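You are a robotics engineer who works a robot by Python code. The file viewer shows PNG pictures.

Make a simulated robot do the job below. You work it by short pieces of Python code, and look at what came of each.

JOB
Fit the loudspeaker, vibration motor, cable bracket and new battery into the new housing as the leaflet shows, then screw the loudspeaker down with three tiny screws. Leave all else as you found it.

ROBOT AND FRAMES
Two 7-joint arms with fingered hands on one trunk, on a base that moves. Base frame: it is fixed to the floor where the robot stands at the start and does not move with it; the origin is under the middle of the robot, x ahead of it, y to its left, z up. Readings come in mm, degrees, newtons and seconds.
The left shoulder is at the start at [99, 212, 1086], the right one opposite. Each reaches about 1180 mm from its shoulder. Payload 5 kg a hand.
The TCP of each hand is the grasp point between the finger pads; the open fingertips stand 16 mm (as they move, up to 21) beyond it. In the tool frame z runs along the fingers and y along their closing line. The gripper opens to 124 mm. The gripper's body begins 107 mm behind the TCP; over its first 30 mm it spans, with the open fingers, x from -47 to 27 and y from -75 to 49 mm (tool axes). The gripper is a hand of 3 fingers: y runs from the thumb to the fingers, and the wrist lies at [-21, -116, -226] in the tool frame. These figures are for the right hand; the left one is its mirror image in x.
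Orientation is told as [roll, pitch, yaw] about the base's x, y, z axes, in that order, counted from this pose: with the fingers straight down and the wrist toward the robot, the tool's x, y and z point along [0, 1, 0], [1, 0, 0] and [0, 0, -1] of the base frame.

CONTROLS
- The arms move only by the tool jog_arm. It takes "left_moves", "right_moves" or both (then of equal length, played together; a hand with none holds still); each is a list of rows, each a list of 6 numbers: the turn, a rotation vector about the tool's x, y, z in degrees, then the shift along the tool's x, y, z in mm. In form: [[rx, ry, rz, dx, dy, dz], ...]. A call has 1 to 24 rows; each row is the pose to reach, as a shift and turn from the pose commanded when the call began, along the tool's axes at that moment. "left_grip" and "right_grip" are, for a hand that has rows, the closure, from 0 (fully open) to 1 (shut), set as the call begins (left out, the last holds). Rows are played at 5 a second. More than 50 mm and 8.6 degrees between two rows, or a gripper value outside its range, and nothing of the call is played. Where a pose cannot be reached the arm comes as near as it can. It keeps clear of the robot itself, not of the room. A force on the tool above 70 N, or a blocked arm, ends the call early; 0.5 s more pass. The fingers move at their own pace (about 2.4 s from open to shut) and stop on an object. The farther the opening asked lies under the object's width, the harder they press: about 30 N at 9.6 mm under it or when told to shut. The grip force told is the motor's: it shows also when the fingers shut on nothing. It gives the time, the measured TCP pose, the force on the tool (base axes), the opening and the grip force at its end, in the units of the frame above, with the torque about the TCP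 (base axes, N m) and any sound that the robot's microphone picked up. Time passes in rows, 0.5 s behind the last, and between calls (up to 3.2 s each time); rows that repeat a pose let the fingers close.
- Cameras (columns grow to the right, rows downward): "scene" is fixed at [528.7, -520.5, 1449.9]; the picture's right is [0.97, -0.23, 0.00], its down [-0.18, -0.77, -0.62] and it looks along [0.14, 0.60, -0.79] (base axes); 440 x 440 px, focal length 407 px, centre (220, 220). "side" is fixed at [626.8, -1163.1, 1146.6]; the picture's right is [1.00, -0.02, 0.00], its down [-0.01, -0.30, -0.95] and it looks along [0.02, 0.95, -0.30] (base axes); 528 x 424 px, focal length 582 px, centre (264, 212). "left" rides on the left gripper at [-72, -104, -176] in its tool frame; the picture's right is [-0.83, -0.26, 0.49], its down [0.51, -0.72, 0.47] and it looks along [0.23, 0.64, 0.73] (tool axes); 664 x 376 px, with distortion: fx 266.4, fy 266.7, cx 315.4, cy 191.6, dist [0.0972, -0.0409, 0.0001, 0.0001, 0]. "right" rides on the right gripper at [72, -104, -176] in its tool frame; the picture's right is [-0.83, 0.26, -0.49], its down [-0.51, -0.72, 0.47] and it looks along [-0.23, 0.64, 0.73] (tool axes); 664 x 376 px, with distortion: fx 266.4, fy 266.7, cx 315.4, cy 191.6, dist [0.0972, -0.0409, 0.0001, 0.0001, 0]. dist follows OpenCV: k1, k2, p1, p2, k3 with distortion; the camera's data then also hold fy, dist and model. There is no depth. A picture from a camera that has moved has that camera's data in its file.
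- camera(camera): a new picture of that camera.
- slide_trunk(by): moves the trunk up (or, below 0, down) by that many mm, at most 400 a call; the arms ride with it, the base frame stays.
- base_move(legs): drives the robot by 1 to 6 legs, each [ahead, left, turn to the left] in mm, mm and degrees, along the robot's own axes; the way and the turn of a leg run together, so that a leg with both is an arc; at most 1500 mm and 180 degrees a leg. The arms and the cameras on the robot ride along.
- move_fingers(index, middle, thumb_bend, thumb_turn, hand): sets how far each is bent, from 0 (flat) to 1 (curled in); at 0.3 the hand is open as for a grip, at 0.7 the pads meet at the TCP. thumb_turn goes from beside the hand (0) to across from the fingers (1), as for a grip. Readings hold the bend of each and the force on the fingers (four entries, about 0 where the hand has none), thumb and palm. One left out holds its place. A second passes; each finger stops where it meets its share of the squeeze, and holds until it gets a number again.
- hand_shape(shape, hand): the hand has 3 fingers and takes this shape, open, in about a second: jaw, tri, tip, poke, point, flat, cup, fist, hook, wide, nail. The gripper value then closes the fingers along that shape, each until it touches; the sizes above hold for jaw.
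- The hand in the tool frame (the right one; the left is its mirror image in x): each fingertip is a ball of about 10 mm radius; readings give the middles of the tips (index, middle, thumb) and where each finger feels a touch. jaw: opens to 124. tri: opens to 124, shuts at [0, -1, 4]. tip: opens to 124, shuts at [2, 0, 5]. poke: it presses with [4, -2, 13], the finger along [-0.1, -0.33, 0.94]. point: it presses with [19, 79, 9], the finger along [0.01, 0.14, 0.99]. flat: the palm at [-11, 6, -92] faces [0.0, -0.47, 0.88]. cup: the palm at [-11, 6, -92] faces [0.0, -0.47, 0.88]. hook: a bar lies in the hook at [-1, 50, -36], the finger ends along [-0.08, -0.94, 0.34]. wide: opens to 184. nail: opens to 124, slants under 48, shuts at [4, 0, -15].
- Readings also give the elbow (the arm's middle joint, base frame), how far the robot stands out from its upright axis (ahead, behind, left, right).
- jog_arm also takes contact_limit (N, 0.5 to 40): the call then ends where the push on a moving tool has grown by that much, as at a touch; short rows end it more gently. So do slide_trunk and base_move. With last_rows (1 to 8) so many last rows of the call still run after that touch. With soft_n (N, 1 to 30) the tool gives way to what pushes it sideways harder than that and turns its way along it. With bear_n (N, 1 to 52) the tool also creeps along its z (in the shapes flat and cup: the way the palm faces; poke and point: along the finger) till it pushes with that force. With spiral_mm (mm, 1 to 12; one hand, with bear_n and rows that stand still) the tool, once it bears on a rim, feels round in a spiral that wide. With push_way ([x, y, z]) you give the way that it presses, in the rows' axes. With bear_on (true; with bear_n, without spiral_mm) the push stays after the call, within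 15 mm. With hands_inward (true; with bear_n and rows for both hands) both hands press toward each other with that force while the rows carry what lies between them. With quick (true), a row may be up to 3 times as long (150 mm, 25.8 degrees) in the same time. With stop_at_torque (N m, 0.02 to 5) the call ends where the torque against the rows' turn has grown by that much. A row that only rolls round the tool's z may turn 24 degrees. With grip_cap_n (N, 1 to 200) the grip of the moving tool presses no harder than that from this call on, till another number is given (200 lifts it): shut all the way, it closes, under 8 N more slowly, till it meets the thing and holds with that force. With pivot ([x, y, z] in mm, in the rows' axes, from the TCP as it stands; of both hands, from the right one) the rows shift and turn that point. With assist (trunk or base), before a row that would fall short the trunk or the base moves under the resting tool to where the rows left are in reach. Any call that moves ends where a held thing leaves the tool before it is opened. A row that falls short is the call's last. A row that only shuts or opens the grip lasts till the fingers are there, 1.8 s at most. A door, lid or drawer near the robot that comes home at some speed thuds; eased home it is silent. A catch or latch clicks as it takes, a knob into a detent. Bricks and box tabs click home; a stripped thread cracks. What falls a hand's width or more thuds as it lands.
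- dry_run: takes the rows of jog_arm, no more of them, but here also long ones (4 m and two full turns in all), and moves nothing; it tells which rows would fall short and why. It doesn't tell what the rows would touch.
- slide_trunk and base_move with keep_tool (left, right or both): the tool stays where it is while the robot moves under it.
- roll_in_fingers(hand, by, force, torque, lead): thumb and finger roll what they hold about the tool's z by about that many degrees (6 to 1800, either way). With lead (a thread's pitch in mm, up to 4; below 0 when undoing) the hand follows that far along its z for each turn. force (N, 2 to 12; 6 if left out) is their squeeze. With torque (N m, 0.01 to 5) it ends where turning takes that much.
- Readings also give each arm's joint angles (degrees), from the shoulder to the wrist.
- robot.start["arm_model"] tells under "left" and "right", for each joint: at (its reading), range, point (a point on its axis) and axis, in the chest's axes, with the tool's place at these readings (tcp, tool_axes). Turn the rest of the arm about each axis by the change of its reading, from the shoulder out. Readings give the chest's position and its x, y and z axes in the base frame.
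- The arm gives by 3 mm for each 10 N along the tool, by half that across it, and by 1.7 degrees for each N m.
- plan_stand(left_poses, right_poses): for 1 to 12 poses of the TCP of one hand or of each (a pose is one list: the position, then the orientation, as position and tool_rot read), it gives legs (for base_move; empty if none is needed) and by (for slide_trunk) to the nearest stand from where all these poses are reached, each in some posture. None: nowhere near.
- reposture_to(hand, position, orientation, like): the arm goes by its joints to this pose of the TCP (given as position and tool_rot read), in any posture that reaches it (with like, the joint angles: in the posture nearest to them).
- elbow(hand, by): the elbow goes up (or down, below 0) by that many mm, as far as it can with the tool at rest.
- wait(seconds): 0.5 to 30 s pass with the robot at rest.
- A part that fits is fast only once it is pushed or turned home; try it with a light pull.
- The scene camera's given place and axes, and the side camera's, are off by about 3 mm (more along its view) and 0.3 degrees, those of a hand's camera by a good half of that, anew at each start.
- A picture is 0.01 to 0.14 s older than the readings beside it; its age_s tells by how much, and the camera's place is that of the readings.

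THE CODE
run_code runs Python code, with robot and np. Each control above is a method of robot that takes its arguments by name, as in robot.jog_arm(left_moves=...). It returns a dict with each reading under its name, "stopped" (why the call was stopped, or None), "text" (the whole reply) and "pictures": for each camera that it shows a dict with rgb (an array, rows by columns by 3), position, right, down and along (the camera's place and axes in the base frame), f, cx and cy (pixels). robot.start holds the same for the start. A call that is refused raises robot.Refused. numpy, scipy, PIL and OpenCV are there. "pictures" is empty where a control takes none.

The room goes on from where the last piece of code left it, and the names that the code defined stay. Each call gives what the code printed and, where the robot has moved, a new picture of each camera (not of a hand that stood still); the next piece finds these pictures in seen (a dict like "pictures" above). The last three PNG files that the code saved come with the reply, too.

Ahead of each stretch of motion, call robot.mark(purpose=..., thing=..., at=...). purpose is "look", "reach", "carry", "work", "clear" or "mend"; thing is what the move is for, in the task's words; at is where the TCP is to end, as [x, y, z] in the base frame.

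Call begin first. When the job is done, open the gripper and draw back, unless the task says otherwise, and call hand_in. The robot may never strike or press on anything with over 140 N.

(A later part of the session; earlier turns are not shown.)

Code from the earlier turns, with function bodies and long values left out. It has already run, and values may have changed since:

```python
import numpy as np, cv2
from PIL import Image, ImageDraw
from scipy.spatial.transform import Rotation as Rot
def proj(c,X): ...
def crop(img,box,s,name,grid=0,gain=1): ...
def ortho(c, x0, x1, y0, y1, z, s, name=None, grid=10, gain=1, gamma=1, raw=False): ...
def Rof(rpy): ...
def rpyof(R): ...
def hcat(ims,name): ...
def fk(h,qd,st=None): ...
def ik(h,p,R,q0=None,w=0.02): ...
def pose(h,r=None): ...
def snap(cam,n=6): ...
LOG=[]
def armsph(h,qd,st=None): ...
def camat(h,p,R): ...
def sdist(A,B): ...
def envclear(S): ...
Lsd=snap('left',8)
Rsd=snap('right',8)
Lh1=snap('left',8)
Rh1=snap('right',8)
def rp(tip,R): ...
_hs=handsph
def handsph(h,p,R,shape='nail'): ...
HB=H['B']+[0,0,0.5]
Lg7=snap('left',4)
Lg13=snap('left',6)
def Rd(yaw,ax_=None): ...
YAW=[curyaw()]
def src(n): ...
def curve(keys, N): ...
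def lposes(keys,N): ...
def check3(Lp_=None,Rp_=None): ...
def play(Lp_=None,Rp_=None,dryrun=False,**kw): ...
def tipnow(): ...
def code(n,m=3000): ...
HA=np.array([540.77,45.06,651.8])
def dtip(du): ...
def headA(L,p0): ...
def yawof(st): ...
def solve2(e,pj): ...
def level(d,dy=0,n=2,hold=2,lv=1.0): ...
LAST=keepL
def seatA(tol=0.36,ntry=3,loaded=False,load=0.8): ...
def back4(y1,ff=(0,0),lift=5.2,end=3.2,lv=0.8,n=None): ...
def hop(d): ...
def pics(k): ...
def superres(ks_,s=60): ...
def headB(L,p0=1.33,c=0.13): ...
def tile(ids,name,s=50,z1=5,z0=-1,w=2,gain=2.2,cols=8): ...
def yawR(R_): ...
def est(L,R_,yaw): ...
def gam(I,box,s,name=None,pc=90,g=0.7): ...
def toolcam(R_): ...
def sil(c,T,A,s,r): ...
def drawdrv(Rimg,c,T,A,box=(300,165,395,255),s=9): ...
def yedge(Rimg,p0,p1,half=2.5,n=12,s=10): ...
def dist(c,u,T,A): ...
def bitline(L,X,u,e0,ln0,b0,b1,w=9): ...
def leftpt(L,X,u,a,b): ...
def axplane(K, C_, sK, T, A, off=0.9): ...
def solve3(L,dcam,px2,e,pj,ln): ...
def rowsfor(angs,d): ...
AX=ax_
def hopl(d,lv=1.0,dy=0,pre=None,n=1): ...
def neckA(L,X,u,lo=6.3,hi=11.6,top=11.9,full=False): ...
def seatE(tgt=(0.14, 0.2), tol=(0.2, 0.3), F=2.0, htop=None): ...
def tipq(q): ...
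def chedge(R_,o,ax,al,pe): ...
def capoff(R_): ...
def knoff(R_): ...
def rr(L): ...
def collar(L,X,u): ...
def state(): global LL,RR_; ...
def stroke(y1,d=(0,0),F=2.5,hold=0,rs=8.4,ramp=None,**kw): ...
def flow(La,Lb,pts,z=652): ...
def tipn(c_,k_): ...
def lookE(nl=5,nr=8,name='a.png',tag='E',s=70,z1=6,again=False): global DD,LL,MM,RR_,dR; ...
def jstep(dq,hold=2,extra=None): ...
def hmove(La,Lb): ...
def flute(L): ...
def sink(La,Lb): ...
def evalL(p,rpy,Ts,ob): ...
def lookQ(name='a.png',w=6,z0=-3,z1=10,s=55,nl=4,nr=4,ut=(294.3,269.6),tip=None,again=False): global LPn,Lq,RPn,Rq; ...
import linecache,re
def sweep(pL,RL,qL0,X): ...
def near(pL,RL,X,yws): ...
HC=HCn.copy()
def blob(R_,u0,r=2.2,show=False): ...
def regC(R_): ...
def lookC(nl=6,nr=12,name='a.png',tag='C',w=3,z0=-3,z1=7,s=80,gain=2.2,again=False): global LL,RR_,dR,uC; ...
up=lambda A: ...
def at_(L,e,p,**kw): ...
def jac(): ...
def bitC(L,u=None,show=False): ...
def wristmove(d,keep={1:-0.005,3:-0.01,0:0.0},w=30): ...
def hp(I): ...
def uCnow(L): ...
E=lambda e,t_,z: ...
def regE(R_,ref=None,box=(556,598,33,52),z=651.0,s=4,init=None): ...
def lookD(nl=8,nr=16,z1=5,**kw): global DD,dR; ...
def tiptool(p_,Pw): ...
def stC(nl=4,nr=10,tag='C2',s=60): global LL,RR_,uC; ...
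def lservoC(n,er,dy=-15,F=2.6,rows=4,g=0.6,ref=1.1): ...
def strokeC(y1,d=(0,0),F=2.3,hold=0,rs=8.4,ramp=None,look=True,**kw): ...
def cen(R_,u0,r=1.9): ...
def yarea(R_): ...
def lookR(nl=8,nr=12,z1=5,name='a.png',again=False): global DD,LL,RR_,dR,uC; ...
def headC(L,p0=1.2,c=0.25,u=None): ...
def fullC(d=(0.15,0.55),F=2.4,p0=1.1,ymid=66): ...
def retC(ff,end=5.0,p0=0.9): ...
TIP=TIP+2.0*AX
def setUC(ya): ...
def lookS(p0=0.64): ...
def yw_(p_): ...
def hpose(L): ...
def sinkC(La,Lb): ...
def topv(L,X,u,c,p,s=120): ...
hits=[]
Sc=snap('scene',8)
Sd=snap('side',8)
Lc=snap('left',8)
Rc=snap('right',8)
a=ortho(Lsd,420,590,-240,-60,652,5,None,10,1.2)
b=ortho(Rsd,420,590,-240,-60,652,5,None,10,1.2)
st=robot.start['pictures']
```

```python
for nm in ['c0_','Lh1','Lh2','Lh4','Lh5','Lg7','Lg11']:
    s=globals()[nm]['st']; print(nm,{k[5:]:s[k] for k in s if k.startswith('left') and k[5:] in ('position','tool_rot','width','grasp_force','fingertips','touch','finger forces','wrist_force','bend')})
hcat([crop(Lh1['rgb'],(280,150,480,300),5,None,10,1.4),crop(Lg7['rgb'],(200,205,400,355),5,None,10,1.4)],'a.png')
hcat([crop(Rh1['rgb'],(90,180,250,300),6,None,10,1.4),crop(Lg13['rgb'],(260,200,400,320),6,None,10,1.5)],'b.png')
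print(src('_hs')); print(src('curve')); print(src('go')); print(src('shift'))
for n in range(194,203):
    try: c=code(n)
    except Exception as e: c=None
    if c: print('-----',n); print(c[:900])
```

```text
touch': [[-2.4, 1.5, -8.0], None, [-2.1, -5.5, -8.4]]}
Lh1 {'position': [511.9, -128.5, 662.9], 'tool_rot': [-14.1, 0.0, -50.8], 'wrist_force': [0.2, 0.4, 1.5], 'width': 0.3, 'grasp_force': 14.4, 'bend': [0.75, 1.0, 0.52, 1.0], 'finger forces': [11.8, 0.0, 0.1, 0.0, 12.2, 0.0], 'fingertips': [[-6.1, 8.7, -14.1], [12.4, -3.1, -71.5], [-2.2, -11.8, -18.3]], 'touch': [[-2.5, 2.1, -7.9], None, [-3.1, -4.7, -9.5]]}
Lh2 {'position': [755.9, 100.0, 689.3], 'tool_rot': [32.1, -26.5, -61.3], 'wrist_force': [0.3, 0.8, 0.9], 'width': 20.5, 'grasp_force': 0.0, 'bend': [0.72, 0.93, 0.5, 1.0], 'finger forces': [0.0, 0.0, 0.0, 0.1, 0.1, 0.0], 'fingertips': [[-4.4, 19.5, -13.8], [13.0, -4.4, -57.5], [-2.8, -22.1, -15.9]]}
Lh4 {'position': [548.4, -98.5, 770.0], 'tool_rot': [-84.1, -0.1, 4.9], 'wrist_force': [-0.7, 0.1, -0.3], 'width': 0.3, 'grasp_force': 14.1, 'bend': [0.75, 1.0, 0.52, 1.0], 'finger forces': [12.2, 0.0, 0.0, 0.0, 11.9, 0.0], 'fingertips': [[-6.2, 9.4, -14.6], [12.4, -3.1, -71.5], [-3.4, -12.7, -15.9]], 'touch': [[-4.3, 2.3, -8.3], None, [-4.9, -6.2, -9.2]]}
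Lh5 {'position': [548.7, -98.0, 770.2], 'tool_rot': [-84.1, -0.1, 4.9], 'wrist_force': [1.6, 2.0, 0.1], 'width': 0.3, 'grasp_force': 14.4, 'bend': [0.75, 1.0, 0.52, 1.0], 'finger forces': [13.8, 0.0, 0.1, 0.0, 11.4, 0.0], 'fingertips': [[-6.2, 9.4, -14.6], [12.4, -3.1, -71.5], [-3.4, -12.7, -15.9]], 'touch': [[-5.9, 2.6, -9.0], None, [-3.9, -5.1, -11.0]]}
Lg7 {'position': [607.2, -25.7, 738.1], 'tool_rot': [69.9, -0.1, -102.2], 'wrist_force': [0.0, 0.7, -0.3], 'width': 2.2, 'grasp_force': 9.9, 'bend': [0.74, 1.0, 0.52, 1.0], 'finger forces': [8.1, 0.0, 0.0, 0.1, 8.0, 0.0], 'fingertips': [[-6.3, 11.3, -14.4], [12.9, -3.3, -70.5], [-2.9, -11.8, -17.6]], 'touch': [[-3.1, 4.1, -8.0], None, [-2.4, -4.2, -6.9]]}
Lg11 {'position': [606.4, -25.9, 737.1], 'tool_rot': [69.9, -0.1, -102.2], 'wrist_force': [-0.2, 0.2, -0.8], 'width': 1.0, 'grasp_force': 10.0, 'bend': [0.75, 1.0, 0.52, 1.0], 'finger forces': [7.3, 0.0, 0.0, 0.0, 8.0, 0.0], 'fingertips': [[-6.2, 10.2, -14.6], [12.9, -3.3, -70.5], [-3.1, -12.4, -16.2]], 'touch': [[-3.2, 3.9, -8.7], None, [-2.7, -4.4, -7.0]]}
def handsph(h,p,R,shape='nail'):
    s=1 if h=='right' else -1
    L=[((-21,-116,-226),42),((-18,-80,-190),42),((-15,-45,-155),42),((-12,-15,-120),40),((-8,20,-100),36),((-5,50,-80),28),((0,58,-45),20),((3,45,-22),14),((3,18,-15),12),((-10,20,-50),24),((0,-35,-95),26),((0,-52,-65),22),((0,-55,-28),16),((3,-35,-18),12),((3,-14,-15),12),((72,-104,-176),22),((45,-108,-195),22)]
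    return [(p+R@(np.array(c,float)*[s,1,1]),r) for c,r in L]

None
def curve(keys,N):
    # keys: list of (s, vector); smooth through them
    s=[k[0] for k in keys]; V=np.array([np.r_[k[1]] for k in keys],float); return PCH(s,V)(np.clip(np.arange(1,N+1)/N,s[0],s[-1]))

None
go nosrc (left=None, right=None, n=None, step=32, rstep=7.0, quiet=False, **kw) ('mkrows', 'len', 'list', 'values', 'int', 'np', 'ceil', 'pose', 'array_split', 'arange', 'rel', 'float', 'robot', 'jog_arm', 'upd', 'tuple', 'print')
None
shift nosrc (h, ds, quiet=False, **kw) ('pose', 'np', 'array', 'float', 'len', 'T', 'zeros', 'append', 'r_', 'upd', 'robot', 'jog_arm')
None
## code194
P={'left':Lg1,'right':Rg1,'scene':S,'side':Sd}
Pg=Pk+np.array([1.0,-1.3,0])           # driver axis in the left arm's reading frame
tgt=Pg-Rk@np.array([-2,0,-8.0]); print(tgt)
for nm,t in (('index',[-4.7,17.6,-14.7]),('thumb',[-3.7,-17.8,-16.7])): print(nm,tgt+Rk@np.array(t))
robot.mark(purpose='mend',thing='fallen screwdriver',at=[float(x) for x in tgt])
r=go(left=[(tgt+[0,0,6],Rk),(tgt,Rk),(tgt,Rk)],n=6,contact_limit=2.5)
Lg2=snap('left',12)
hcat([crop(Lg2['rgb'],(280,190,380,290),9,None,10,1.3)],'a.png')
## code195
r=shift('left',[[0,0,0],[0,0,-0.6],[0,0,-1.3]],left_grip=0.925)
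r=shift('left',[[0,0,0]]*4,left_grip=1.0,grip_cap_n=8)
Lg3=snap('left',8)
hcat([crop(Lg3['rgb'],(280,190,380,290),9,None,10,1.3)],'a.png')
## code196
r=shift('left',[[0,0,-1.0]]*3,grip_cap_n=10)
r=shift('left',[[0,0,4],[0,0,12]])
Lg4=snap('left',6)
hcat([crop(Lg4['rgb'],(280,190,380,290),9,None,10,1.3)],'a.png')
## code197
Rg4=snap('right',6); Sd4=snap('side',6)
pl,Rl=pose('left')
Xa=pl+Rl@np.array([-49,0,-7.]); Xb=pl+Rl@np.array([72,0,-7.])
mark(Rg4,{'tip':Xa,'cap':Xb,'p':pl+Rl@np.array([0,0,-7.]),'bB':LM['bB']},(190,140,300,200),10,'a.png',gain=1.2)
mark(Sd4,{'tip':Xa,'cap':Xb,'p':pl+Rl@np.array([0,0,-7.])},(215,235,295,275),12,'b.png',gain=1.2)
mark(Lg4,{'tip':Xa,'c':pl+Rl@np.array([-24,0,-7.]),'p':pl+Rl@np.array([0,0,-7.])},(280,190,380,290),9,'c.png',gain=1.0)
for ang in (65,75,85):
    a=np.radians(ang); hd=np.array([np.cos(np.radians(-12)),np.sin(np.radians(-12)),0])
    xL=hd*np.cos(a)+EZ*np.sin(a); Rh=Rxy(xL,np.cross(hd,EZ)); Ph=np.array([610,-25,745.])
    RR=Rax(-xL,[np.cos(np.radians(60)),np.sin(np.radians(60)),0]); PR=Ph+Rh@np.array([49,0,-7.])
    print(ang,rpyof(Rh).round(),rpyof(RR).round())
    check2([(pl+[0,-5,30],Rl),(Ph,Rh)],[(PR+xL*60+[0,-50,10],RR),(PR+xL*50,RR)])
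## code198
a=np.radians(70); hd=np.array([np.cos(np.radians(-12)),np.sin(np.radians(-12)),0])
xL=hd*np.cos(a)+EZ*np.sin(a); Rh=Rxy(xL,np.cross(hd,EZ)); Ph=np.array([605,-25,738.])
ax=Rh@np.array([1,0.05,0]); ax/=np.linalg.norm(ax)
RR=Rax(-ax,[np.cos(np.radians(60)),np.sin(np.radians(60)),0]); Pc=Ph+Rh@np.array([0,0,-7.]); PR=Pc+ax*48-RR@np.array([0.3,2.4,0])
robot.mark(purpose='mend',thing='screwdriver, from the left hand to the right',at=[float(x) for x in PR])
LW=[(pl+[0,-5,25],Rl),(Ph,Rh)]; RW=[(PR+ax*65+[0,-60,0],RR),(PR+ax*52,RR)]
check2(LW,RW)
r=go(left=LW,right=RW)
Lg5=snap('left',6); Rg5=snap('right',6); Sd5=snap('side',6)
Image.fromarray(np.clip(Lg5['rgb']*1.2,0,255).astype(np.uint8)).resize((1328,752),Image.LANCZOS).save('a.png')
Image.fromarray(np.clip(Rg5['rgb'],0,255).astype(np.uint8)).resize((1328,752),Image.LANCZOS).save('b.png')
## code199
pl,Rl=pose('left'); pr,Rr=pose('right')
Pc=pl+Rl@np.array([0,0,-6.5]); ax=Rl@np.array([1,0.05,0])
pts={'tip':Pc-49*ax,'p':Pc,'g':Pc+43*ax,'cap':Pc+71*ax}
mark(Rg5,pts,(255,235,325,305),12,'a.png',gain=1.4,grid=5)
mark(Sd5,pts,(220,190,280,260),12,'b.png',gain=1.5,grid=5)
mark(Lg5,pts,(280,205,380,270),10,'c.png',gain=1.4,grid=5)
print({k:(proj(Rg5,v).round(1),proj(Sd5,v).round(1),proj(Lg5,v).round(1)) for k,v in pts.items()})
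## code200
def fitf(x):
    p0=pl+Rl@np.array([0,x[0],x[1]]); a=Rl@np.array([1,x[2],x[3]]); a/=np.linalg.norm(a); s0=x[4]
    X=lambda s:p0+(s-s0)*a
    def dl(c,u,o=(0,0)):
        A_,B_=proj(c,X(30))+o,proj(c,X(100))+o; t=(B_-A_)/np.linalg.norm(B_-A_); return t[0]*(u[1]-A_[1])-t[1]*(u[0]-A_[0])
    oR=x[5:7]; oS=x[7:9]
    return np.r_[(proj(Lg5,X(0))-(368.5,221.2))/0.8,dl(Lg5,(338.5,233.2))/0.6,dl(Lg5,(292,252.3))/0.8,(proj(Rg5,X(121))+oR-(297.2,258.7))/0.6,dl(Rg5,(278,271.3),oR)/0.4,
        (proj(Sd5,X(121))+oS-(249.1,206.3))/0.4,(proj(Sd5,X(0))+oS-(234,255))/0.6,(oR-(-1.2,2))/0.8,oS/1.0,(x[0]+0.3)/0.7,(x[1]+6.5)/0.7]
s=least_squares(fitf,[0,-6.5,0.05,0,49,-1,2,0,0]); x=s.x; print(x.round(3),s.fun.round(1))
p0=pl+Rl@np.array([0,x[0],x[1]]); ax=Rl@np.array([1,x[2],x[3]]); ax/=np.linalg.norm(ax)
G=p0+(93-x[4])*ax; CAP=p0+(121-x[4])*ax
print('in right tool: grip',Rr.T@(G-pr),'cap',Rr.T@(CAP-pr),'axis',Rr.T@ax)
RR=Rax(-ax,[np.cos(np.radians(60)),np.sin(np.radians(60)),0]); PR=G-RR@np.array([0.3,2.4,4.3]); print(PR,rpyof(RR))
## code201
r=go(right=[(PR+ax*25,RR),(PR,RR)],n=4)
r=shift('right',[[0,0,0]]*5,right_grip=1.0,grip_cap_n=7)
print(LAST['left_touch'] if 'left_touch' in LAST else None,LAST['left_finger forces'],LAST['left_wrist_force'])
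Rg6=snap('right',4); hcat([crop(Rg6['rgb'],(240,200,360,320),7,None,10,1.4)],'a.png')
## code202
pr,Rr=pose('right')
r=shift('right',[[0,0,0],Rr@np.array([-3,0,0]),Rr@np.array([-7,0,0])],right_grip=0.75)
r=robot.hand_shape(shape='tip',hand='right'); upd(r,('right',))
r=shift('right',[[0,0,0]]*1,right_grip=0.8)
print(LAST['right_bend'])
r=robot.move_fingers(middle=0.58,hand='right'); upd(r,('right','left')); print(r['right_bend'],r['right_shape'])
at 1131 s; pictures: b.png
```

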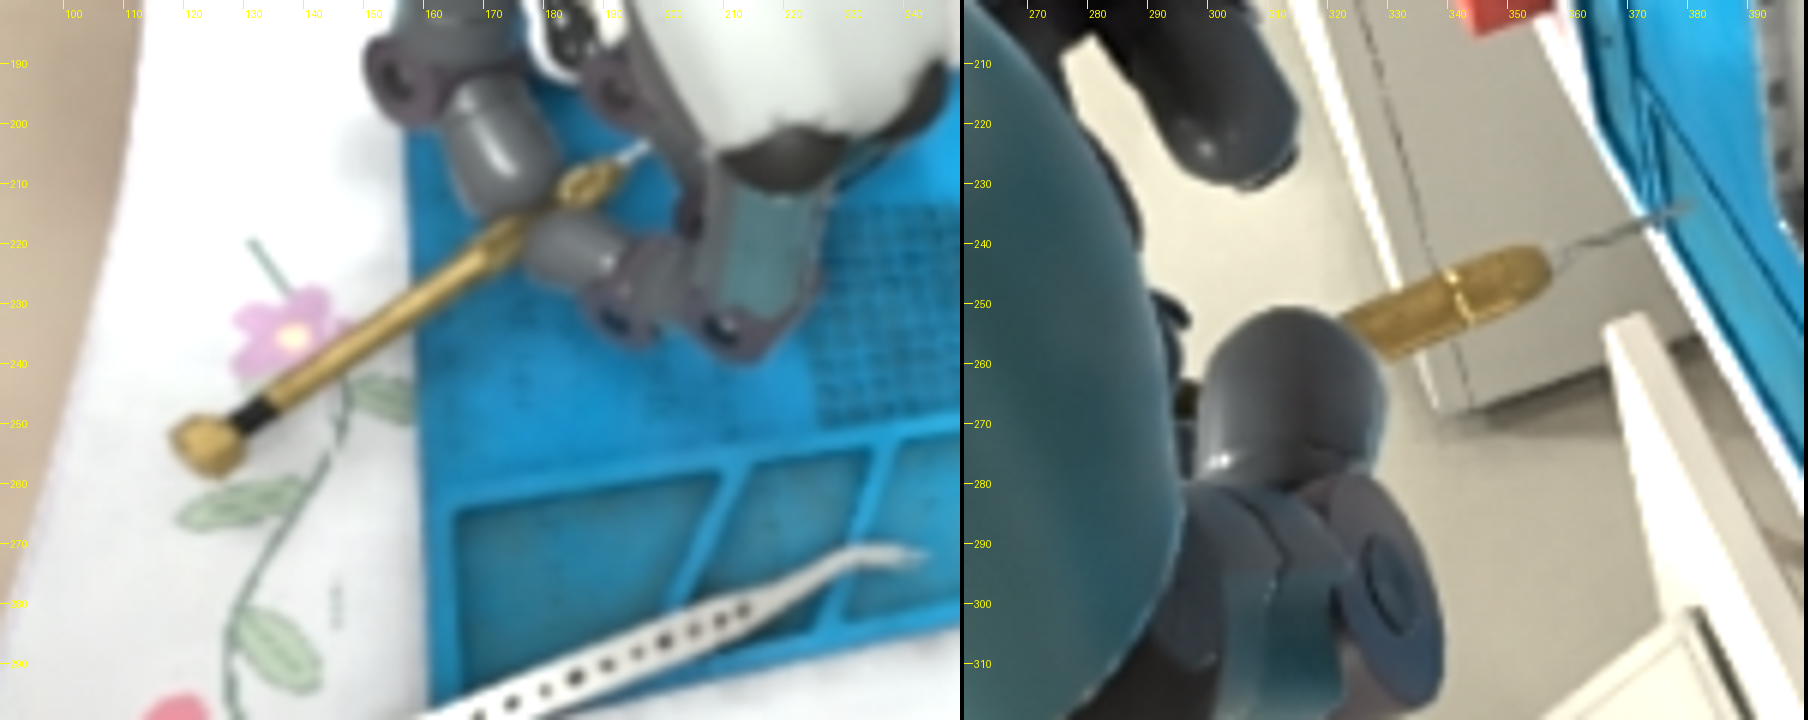

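```python
print(TIP,AX,YAW)
def Rlay(az,inc,psi,tilt=None):
    # driver pointing to azimuth az, inc deg under the horizontal
    R0=Rd(az+90+psi); a=np.radians(az); ax_=np.array([np.sin(a),-np.cos(a),0])
    return Rot.from_rotvec(ax_*np.radians(90-inc)).as_matrix()@R0
q0=np.array(LAST['right_joint angles'])
print([ (j['range']) for j in robot.start['arm_model']['right']['joints']] if 'joints' in robot.start['arm_model']['right'] else robot.start['arm_model']['right'])
T=np.array(LAST['right_fingertips'])
for az,inc,psi in ((43,24,8),(43,24,0),(43,28,0),(50,24,8),(35,24,8),(43,20,12)):
    R=Rlay(az,inc,psi); tip=np.array([551,-101,649.]); p=rp(tip,R)
    qq=q0.copy()
    p0,R0=pose('right'); sl=Slerp([0,1],Rot.from_matrix([R0,R])) if 'Slerp' in globals() else None
    from scipy.spatial.transform import Slerp
    sl=Slerp([0,1],Rot.from_matrix([R0,R]))
    for s in np.linspace(0.1,1,10): qq,e=ik('right',p0+(p-p0)*s,sl(s).as_matrix(),qq)
    pts=fk('right',qq)[2]
    print(az,inc,psi,'d',(R@AX).round(2),'g_tool',(R.T@[0,0,-1]).round(2),'p',p.round(),'rpy',rpyof(R).round(),'e',round(e,1),'q',qq.round())
    print('   balls bottom',[(p+R@t)[2].round(1)-10 for t in T],'cam',(p+R@[72,-104,-176]).round(),'wrist',(p+R@[-21,-116,-226]).round(),'elbow',pts[3].round(),'arm env',envclear(armsph('right',qq)).min().round(),'hand env',envclear(_hs('right',p,R)).round()[:17])
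```

```text
[-4.42 -2.62 50.31] [-0.04 -0.17  0.99] [111]
{'at': [58.86, 31.58, -6.17, 121.89, 29.06, -100.44, 21.13], 'range': [[-66.0, 170.0], [-23.0, 147.0], [-147.0, 147.0], [2.0, 144.0], [-164.0, 164.0], [-115.0, 115.0], [-172.0, 172.0]], 'point': [[20.0, -128.0, 0.0], [20.0, -211.7, 0.0], [124.7, -286.9, -63.2], [389.0, -459.0, -181.2], [435.0, -423.1, -47.6], [462.7, -316.7, 231.8], [515.3, -316.7, 215.9]], 'axis': [[0.0, -1.0, 0.0], [-0.5171, 0.0, -0.8559], [0.7291, -0.5237, -0.4405], [-0.3901, -0.8469, 0.3613], [0.0923, 0.3544, 0.9305], [0.1041, -0.9328, 0.345], [0.9572, -0.0003, -0.2896]], 'slides': [False, False, False, False, False, False, False], 'tcp': [689.2, -295.4, 118.1], 'tool_axes': [[0.0003, 1.0, 0.0], [0.8073, -0.0002, 0.5902], [0.5902, -0.0001, -0.8073]]}
43 24 8 d [ 0.67  0.62 -0.41] g_tool [0.89 0.06 0.46] p [ 521. -137.  668.] rpy [ 27. -63.  13.] e 0.0 q [  53.   63.  -59.  109.  129.  -46. -171.]
   balls bottom [np.float64(651.7), np.float64(669.5), np.float64(656.5)] cam [ 496. -351.  690.] wrist [ 500. -356.  797.] elbow [ 192. -623.  969.] arm env 89.0 hand env [99. 77. 57. 38. 28. 22.  9.  3.  3. 19. 31. 23. 12.  7.  5. 13. 46.]
43 24 0 d [ 0.68  0.5  -0.53] g_tool [-0.37  0.68  0.63] p [ 519. -124.  681.] rpy [ 22. -59.   1.] e 0.0 q [ 106.   43. -124.  133.   29.  -81. -122.]
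   balls bottom [np.float64(660.0), np.float64(655.6), np.float64(674.5)] cam [ 476. -163.  890.] wrist [ 382. -115.  895.] elbow [ 436. -514. 1078.] arm env 187.0 hand env [198. 151. 106.  67.  36.  12.  -6.  -5.  11.  15.  83.  79.  64.  49.  33. 212. 216.]
43 28 0 d [ 0.77  0.45 -0.46] g_tool [-0.6  -0.73  0.32] p [ 509. -119.  670.] rpy [ 39. -68. -14.] e 0.0 q [ 28.  46. -63. 112.  86.  68. -24.]
   balls bottom [np.float64(670.1), np.float64(656.5), np.float64(654.8)] cam [296. -87. 693.] wrist [ 261. -175.  644.] elbow [  81. -532.  833.] arm env 86.0 hand env [ 97.  49.   7.  -7.  19.  45.  50.  41.  21.  14.  -8. -22. -16. -12.  -2.  89.  99.]
50 24 8 d [ 0.61  0.7  -0.37] g_tool [ 0.87 -0.34  0.35] p [ 523. -140.  664.] rpy [ 33. -67.  16.] e 0.0 q [  39.   54.  -41.   98.  143.  -61. -171.]
   balls bottom [np.float64(653.3), np.float64(669.5), np.float64(649.9)] cam [ 480. -350.  627.] wrist [ 510. -388.  722.] elbow [ 151. -582.  894.] arm env 27.0 hand env [ 37.  21.  18.  15.  21.  29.  23.  14.   5.  17.   3.  -9. -16. -12.  -6. -17.  -2.]
35 24 8 d [ 0.74  0.43 -0.51] g_tool [-0.1   0.76  0.64] p [ 517. -123.  680.] rpy [ 11. -60.   8.] e 0.0 q [ 101.   49. -113.  132.   39.  -72. -116.]
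   balls bottom [np.float64(657.0), np.float64(658.0), np.float64(673.8)] cam [ 487. -203.  879.] wrist [ 411. -135.  911.] elbow [ 395. -551. 1061.] arm env 203.0 hand env [213. 163. 114.  71.  36.   9. -11. -10.   8.  16.  86.  83.  68.  50.  32. 201. 214.]
43 20 12 d [ 0.81  0.48 -0.34] g_tool [-0.8  -0.56  0.21] p [ 507. -120.  665.] rpy [ 25. -81.   2.] e 0.0 q [ 18.  37. -51. 110.  83.  67. -12.]
   balls bottom [np.float64(664.3), np.float64(647.2), np.float64(651.6)] cam [299. -73. 703.] wrist [ 255. -139.  632.] elbow [  16. -475.  794.] arm env 93.0 hand env [103.  55.   9. -22.  -1.  22.  31.  27.  12.  -1. -16. -22. -16. -12.  -5.  90.  99.]
at 1131 s; pictures: none, as the robot has not moved
```

```python
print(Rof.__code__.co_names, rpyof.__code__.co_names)
R0=np.array([[0,1,0],[1,0,0],[0,0,-1.]]).T
print(Rof([0,0,0]), rpyof(pose('right')[1]), LAST['right_tool_rot'], tipnow())
def trylay():
    Tb=np.array(LAST['right_fingertips']); pa,Ra=pose('right')
    for az,inc,psi in ((43,24,8),(43,24,0),(43,28,0),(50,24,8),(58,24,8),(35,24,8),(43,20,12),(55,26,3)):
        R=Rlay(az,inc,psi); tip=np.array([551,-101,649.]); p=rp(tip,R)
        qq=np.array(LAST['right_joint angles'])
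        sl=Slerp([0,1],Rot.from_matrix([Ra,R]))
        for s in np.linspace(0.1,1,10): qq,e=ik('right',pa+(p-pa)*s,sl(s).as_matrix(),qq)
        pts=fk('right',qq)[2]
        print(az,inc,psi,'d',(R@AX).round(2),'g_tool',(R.T@[0,0,-1]).round(2),'p',p.round(),'rpy',rpyof(R).round(),'e',round(e,1),'q',qq.round())
        print('   balls bottom',[float((p+R@t)[2].round(1)-10) for t in Tb],'cam',(p+R@[72,-104,-176]).round(),'wrist',(p+R@[-21,-116,-226]).round(),'elbow',pts[3].round(),'arm env',envclear(armsph('right',qq)).min().round(),'hand env',envclear(_hs('right',p,R)).round()[:17])
trylay()
```

```text
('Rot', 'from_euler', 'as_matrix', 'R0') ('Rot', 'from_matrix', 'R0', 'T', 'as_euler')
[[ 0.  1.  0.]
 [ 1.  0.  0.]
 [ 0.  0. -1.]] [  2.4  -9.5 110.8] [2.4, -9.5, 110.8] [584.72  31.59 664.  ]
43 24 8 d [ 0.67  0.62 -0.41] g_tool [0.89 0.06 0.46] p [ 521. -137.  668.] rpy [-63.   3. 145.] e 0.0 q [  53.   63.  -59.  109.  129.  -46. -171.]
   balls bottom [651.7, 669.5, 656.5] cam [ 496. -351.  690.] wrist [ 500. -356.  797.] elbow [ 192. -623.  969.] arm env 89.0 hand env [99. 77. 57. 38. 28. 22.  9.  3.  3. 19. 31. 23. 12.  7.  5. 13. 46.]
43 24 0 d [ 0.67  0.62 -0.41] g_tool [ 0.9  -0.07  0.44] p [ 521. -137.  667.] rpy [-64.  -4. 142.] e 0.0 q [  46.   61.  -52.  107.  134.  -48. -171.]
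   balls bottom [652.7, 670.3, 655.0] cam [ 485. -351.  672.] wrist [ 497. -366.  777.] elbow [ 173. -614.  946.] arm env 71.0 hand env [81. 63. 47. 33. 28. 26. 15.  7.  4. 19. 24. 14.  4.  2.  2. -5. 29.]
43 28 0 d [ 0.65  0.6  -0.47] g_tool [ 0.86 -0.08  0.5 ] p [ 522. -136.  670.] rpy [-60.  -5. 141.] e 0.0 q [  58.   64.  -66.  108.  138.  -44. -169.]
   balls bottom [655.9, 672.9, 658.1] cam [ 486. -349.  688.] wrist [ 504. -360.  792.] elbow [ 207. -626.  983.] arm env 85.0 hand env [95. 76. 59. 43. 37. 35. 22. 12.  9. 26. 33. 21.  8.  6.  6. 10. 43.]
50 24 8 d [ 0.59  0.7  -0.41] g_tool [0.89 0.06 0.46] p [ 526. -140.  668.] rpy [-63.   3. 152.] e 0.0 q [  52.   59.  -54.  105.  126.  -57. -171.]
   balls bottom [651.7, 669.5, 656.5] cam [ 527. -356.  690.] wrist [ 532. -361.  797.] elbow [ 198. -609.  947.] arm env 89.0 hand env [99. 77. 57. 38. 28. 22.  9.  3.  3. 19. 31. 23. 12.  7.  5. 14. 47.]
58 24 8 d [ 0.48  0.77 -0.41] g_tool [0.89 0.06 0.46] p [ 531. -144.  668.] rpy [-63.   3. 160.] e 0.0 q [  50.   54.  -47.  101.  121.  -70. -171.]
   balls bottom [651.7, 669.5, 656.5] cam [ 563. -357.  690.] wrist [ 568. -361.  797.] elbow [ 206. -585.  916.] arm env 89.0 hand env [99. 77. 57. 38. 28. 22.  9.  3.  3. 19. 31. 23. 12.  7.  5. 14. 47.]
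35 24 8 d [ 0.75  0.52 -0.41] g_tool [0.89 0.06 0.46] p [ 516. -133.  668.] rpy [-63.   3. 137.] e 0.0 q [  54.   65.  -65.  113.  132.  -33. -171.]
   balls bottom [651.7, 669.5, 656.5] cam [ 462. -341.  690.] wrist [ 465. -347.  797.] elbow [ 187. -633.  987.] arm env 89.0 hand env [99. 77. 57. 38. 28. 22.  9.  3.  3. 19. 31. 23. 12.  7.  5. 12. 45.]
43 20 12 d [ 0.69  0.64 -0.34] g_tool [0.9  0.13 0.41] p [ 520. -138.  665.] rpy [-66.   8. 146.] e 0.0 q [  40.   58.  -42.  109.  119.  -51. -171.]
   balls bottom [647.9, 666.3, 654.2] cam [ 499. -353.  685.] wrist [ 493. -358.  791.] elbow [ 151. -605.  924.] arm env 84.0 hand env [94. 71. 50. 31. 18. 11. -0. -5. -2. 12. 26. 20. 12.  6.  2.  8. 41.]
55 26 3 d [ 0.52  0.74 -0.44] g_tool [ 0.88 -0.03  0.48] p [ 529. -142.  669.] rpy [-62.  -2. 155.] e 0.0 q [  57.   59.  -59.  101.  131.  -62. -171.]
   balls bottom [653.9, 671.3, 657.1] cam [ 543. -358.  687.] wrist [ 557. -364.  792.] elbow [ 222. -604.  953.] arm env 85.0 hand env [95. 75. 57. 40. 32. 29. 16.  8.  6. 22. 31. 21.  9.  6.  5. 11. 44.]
at 1131 s; pictures: none, as the robot has not moved
```

```python
print(len(LOG), type(LOG[-1]), list(LOG[-1].keys())[:8] if isinstance(LOG[-1],dict) else LOG[-1])
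E=np.array([l['right_elbow'] for l in LOG if isinstance(l,dict) and 'right_elbow' in l]); 
if len(E):
    print(E.min(0),E.max(0)); idx=np.argsort(E[:,1]); seen_=set()
    for i in idx:
        k=tuple((E[i]/60).round())
        if k not in seen_ and E[i,1]<-500: seen_.add(k); print(E[i])
def scan(az,inc,psi,tip=(551,-101,649.)):
    R=Rlay(az,inc,psi); p=rp(np.array(tip),R); out={}
    rng=np.random.default_rng(0)
    for k in range(70):
        q0_=np.array([rng.uniform(20,130),rng.uniform(10,80),rng.uniform(-140,0),105,rng.uniform(40,160),rng.uniform(-90,20),rng.uniform(-170,-60)])
        qq,e=ik('right',p,R,q0_)
        if e<0.5:
            el=fk('right',qq)[2][3]; out[int(el[2]//25)]=(el.round().tolist(),qq.round().tolist(),float(envclear(armsph('right',qq)).min().round()))
    print(az,inc,psi)
    for k in sorted(out): print('  ',out[k])
scan(43,24,8); scan(55,26,3)
```

```text
584 <class 'dict'> ['stopped', 'text', 't', 'left_position', 'left_tool_rot', 'left_wrist_force', 'left_ft_torque', 'left_width']
[ 128.4 -615.9  732.2] [ 560.2  -78.2 1117.9]
[ 197.5 -615.9  960.5]
[ 142.8 -598.2  908.9]
[ 262.  -567.2  922.6]
[ 178.2 -566.7  879.1]
[ 167.  -549.   860.3]
[ 237.6 -533.5  869.4]
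[ 395.8 -531.  1009.2]
[ 377.6 -529.1  987.7]
[ 387.8 -526.7 1001.7]
43 24 8
   ([64.0, -422.0, 759.0], [24.0, 26.0, -3.0, 109.0, 92.0, -88.0, -154.0], 61.0)
   ([75.0, -479.0, 792.0], [25.0, 35.0, -10.0, 109.0, 98.0, -79.0, -155.0], 75.0)
   ([90.0, -520.0, 823.0], [27.0, 41.0, -16.0, 109.0, 103.0, -71.0, -157.0], 88.0)
   ([101.0, -541.0, 842.0], [28.0, 45.0, -21.0, 109.0, 106.0, -67.0, -158.0], 89.0)
   ([113.0, -560.0, 862.0], [31.0, 49.0, -25.0, 109.0, 109.0, -63.0, -159.0], 89.0)
   ([130.0, -581.0, 888.0], [34.0, 53.0, -32.0, 109.0, 113.0, -59.0, -161.0], 89.0)
   ([141.0, -591.0, 903.0], [37.0, 55.0, -36.0, 109.0, 116.0, -56.0, -163.0], 89.0)
   ([173.0, -614.0, 946.0], [46.0, 60.0, -50.0, 109.0, 124.0, -49.0, -168.0], 89.0)
   ([192.0, -623.0, 969.0], [53.0, 63.0, -59.0, 109.0, 129.0, -46.0, -171.0], 89.0)
   ([379.0, -586.0, 1155.0], [120.0, 54.0, -146.0, 109.0, 19.0, 34.0, -48.0], 89.0)
55 26 3
   ([120.0, -428.0, 763.0], [31.0, 27.0, -6.0, 101.0, 97.0, -98.0, -155.0], 45.0)
   ([128.0, -473.0, 790.0], [32.0, 34.0, -13.0, 101.0, 102.0, -91.0, -156.0], 63.0)
   ([142.0, -515.0, 823.0], [35.0, 41.0, -21.0, 101.0, 108.0, -83.0, -158.0], 84.0)
   ([156.0, -542.0, 850.0], [38.0, 46.0, -27.0, 101.0, 113.0, -78.0, -160.0], 85.0)
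   ([160.0, -548.0, 857.0], [39.0, 47.0, -29.0, 101.0, 114.0, -77.0, -161.0], 85.0)
   ([179.0, -572.0, 889.0], [44.0, 52.0, -38.0, 101.0, 119.0, -71.0, -164.0], 85.0)
   ([198.0, -589.0, 919.0], [49.0, 55.0, -47.0, 101.0, 124.0, -67.0, -167.0], 85.0)
   ([210.0, -598.0, 936.0], [53.0, 57.0, -53.0, 101.0, 127.0, -64.0, -169.0], 85.0)
   ([222.0, -604.0, 953.0], [57.0, 59.0, -59.0, 101.0, 131.0, -62.0, -171.0], 85.0)
   ([407.0, -563.0, 1158.0], [120.0, 50.0, -146.0, 101.0, 9.0, 47.0, -37.0], 85.0)
at 1131 s; pictures: none, as the robot has not moved
```

```python
pl,Rl=pose('left')
c=camat('left',pl,Rl); print(c['position'].round(),np.round(c['along'],2))
HCs=np.array([[528,22,652],[690,22,652],[690,92,652],[528,92,652.],HA,HB,HC])
for v in ([755,100,691,32,-26.6,-61.3],[750,120,735,28,-22,-58],[730,130,720,25,-18,-52],[715,130,715,20,-14,-50],[700,140,720,15,-12,-48],[690,140,725,10,-8,-45],[680,150,730,10,-8,-45]):
    c=camat('left',np.array(v[:3],float),Rof(v[3:])); print(v,'cam',c['position'].round(),proj(c,HCs).round().astype(int).tolist())
Lfull=snap('left',2); Image.fromarray(np.clip(Lfull['rgb']*1.2,0,255).astype(np.uint8)).resize((1328,752),Image.LANCZOS).save('a.png')
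print(HA,HB,HC)
```

```text
[551. 151. 744.] [ 0.89 -0.42 -0.16]
[755, 100, 691, 32, -26.6, -61.3] cam [551. 151. 744.] [[1036, -219], [430, 157], [411, 249], [1839, -43], [948, -81], [751, 19], [649, 40]]
[750, 120, 735, 28, -22, -58] cam [551. 163. 809.] [[976, -17], [474, 168], [464, 251], [1229, 197], [914, 69], [776, 107], [693, 104]]
[730, 130, 720, 25, -18, -52] cam [535. 153. 811.] [[850, 39], [444, 158], [427, 235], [928, 237], [787, 110], [705, 129], [636, 116]]
[715, 130, 715, 20, -14, -50] cam [530. 151. 826.] [[741, 98], [422, 163], [404, 234], [769, 256], [711, 148], [647, 157], [587, 141]]
[700, 140, 720, 15, -12, -48] cam [525. 162. 846.] [[693, 126], [413, 164], [393, 228], [697, 258], [659, 168], [603, 172], [556, 155]]
[690, 140, 725, 10, -8, -45] cam [530. 157. 870.] [[659, 164], [404, 169], [382, 229], [649, 282], [623, 198], [574, 197], [535, 176]]
[680, 150, 730, 10, -8, -45] cam [520. 167. 875.] [[635, 155], [401, 163], [380, 220], [624, 262], [601, 187], [557, 186], [522, 168]]
[540.77  45.06 651.8 ] [561.62  45.42 651.8 ] [583.3  30.4 651.8]
at 1131 s; pictures: a.png
```

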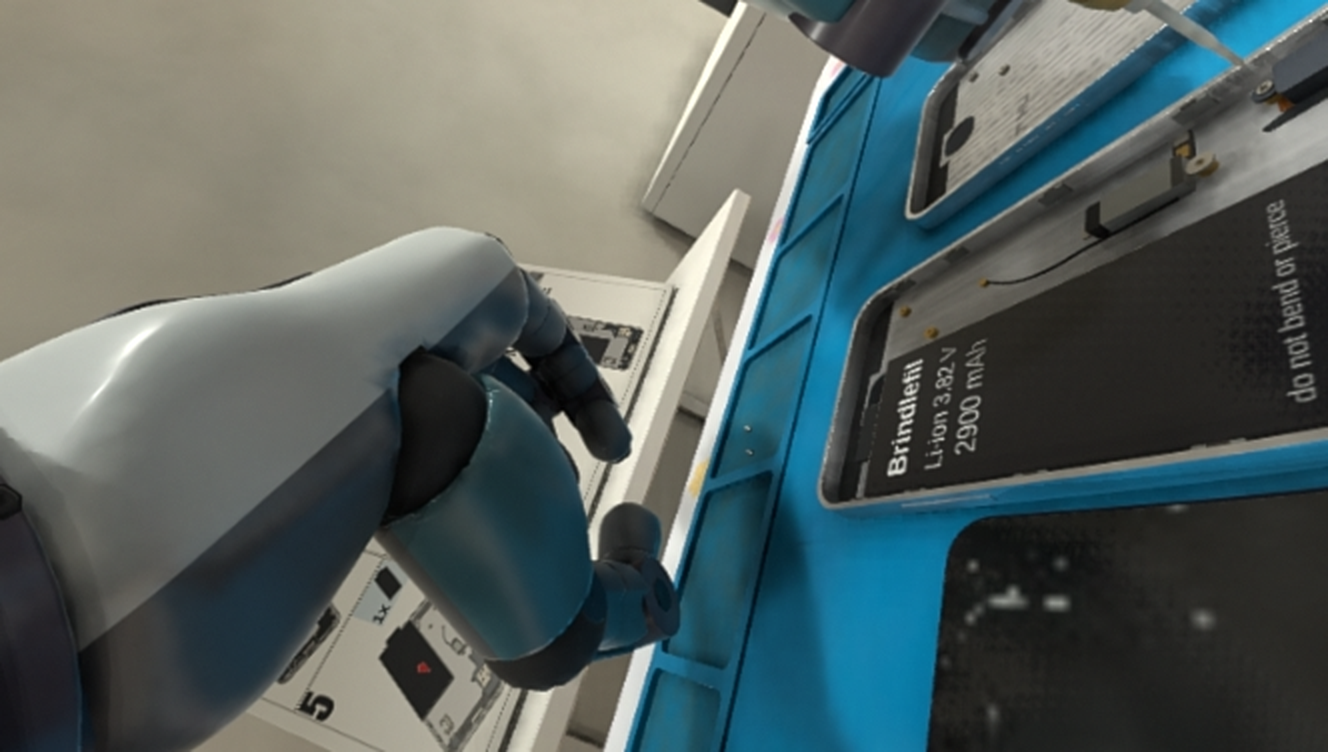

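```python
def search():
    rng=np.random.default_rng(1); res=[]
    Q=np.array([HA,HB,HC,[529,40,652],[529,75,652]])
    for k in range(6000):
        v=np.array([rng.uniform(640,740),rng.uniform(100,200),rng.uniform(700,730),rng.uniform(10,34),rng.uniform(-28,-8),rng.uniform(-70,-40)])
        c=camat('left',v[:3],Rof(v[3:])); u=proj(c,Q)
        if u[:,0].max()>655 or u[:,1].min()<10 or u[:,1].max()>366: continue
        sc=np.linalg.norm(u[0]-u[1]); dn=(c['position']-HB); dn/=np.linalg.norm(dn)
        res.append((sc*dn[2]**0.5,v.round(),c['position'].round(),u.round().astype(int).tolist()))
    res.sort(key=lambda t:-t[0])
    for t in res[:8]: print(t)
search()
def layposes(keys,N):
    # keys: (s,[tip xyz, az, inc, psi])
    return [(rp(v[:3],Rlay(*v[3:])),Rlay(*v[3:])) for v in curve(keys,N)]
t0=tipnow(); print(t0, np.degrees(Rot.from_matrix(Rlay(43,90,-22).T@pose('right')[1]).magnitude()))
RP=layposes([(0,[*t0,43,90,-22]),(0.14,[t0[0]-1,t0[1]-2,686,43,88,-21]),(0.45,[566,-38,705,45,62,-8]),(0.8,[553,-95,682,46,31,6]),(1,[551,-101,662,46,25,7])],16)
check3(None,RP)
r=play(None,RP,dryrun=True)
```

```text
(np.float64(54.799920970921654), array([681., 124., 703.,  26., -11., -47.]), array([491., 120., 807.]), [[610, 152], [551, 160], [508, 141], [651, 136], [645, 220]])
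(np.float64(54.493430812715644), array([669., 147., 702.,  34., -12., -41.]), array([473., 108., 785.]), [[607, 109], [546, 120], [506, 101], [651, 89], [630, 184]])
(np.float64(54.29100386227386), array([674., 102., 703.,  32., -13., -44.]), array([476.,  81., 788.]), [[590, 205], [531, 204], [491, 176], [635, 193], [619, 291]])
(np.float64(54.124627983033655), array([671., 120., 714.,  28.,  -9., -41.]), array([483.,  91., 818.]), [[609, 195], [551, 192], [512, 165], [650, 185], [631, 268]])
(np.float64(53.90465297377227), array([686., 119., 701.,  31., -13., -54.]), array([488., 132., 788.]), [[600, 115], [541, 134], [496, 124], [638, 92], [646, 176]])
(np.float64(53.6611075520114), array([670., 103., 714.,  27.,  -8., -41.]), array([484.,  72., 821.]), [[596, 233], [540, 225], [502, 193], [637, 227], [617, 310]])
(np.float64(53.59999406304039), array([668., 101., 718.,  32., -13., -41.]), array([472.,  68., 803.]), [[599, 236], [542, 227], [505, 195], [642, 229], [620, 320]])
(np.float64(53.41169860439503), array([676., 122., 708.,  33., -13., -47.]), array([476., 109., 792.]), [[602, 144], [543, 154], [501, 136], [643, 125], [636, 216]])
[584.72  31.59 664.  ] 0.07375758783360688
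[(0, 16, 47), (0, 16, 53), (0, 16, 62), (0, 16, 81), (0, 16, 106), (0, 16, 133), (0, 16, 157), (0, 16, 175), (0, 16, 195), (0, 16, 214), (0, 16, 230), (0, 16, 243), (0, 16, 251), (0, 16, 256), (0, 16, 260), (0, 16, 263)] {'left': (np.float64(0.0), np.float64(0.0)), 'right': (np.float64(22.7), np.float64(7.5))} {'left': [53.0, 43.0, -49.0, 106.0, 15.0, -21.0, 2.0], 'right': [59.0, 64.0, -64.0, 109.0, 132.0, -48.0, -171.0]}
every row is in reach
right fingertips at the last pose, as now bent (base frame): [[514.0, -130.0, 676.0], [520.0, -125.0, 693.0], [530.0, -142.0, 681.0]]
at 1131 s; pictures: scene, side
```

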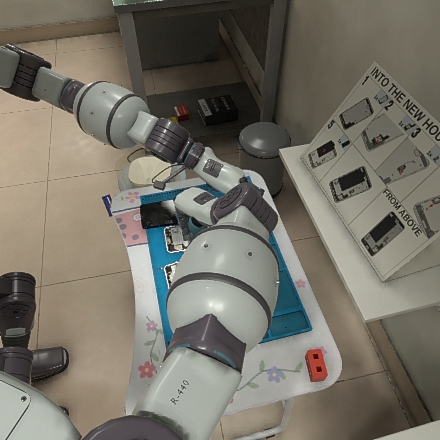

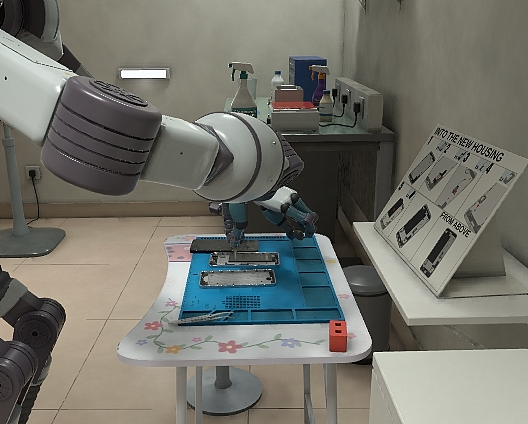

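```python
pl,Rl=pose('left'); v0=[*pl,*LAST['left_tool_rot']]
LP=lposes([(0,v0),(0.3,[754,102,695,32,-26.4,-61]),(1,[686,124,705,31,-13.5,-52])],16)
check3(LP,RP)
S_=[(round(sdist(armsph('left',ik('left',*a)[0])+handsph('left',*a),handsph('right',*b)).min())) for a,b in zip(LP,RP)]
assert min(S_)>35, S_
robot.mark(purpose='carry',thing='screwdriver, back to its place on the mat',at=[float(x) for x in RP[-1][0]-[0,0,12]])
r=play(LP,RP)
print(r['right_joint angles'],r['right_fingertips'],r.get('right_touch'),r['right_position'],r['right_tool_rot'])
Lz1=snap('left',10); Rz1=snap('right',8); Sz1=snap('scene',6); Dz1=snap('side',6)
crop(Rz1['rgb'],(200,160,400,360),6,'a.png',20,1.3)
crop(Lz1['rgb'],(380,40,664,260),5,'b.png',20,1.15)
```

```text
[(0, 17, 47), (0, 17, 53), (0, 18, 61), (0, 19, 79), (0, 20, 104), (0, 21, 131), (0, 22, 154), (0, 24, 171), (0, 26, 189), (0, 28, 206), (0, 30, 221), (0, 32, 232), (0, 35, 237), (0, 34, 241), (0, 26, 244), (0, 17, 246)] {'left': (np.float64(10.5), np.float64(2.3)), 'right': (np.float64(22.7), np.float64(7.5))} {'left': [49.0, 44.0, -46.0, 119.0, 9.0, -47.0, 6.0], 'right': [59.0, 64.0, -64.0, 109.0, 132.0, -48.0, -171.0]}
t 1135.0 None L [685.8, 124.7, 702.9] [31.0, -13.6, -52.1] [-0.5, 0.1, -0.2] [217.9, 523.3, 850.1] | R tip [ 550.1 -101.3  662.5] yaw 142.8 [-0.6, -0.2, -1.3] [4.8 4.3 4.4] [209.6, -627.2, 990.4] []
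[60.5, 64.2, -66.3, 109.1, 132.7, -47.0, -171.6] [[3.8, 13.4, 4.8], [-15.6, 10.3, 3.8], [1.1, -6.6, 1.8]] [[-1.4, 9.1, 4.2], [-7.7, 6.0, 3.5], [-3.2, 1.3, 3.4]] [522.1, -138.5, 682.3] [-61.8, 2.2, 147.2]
at 1135 s; pictures: scene, right, left, side, a.png, b.png
```

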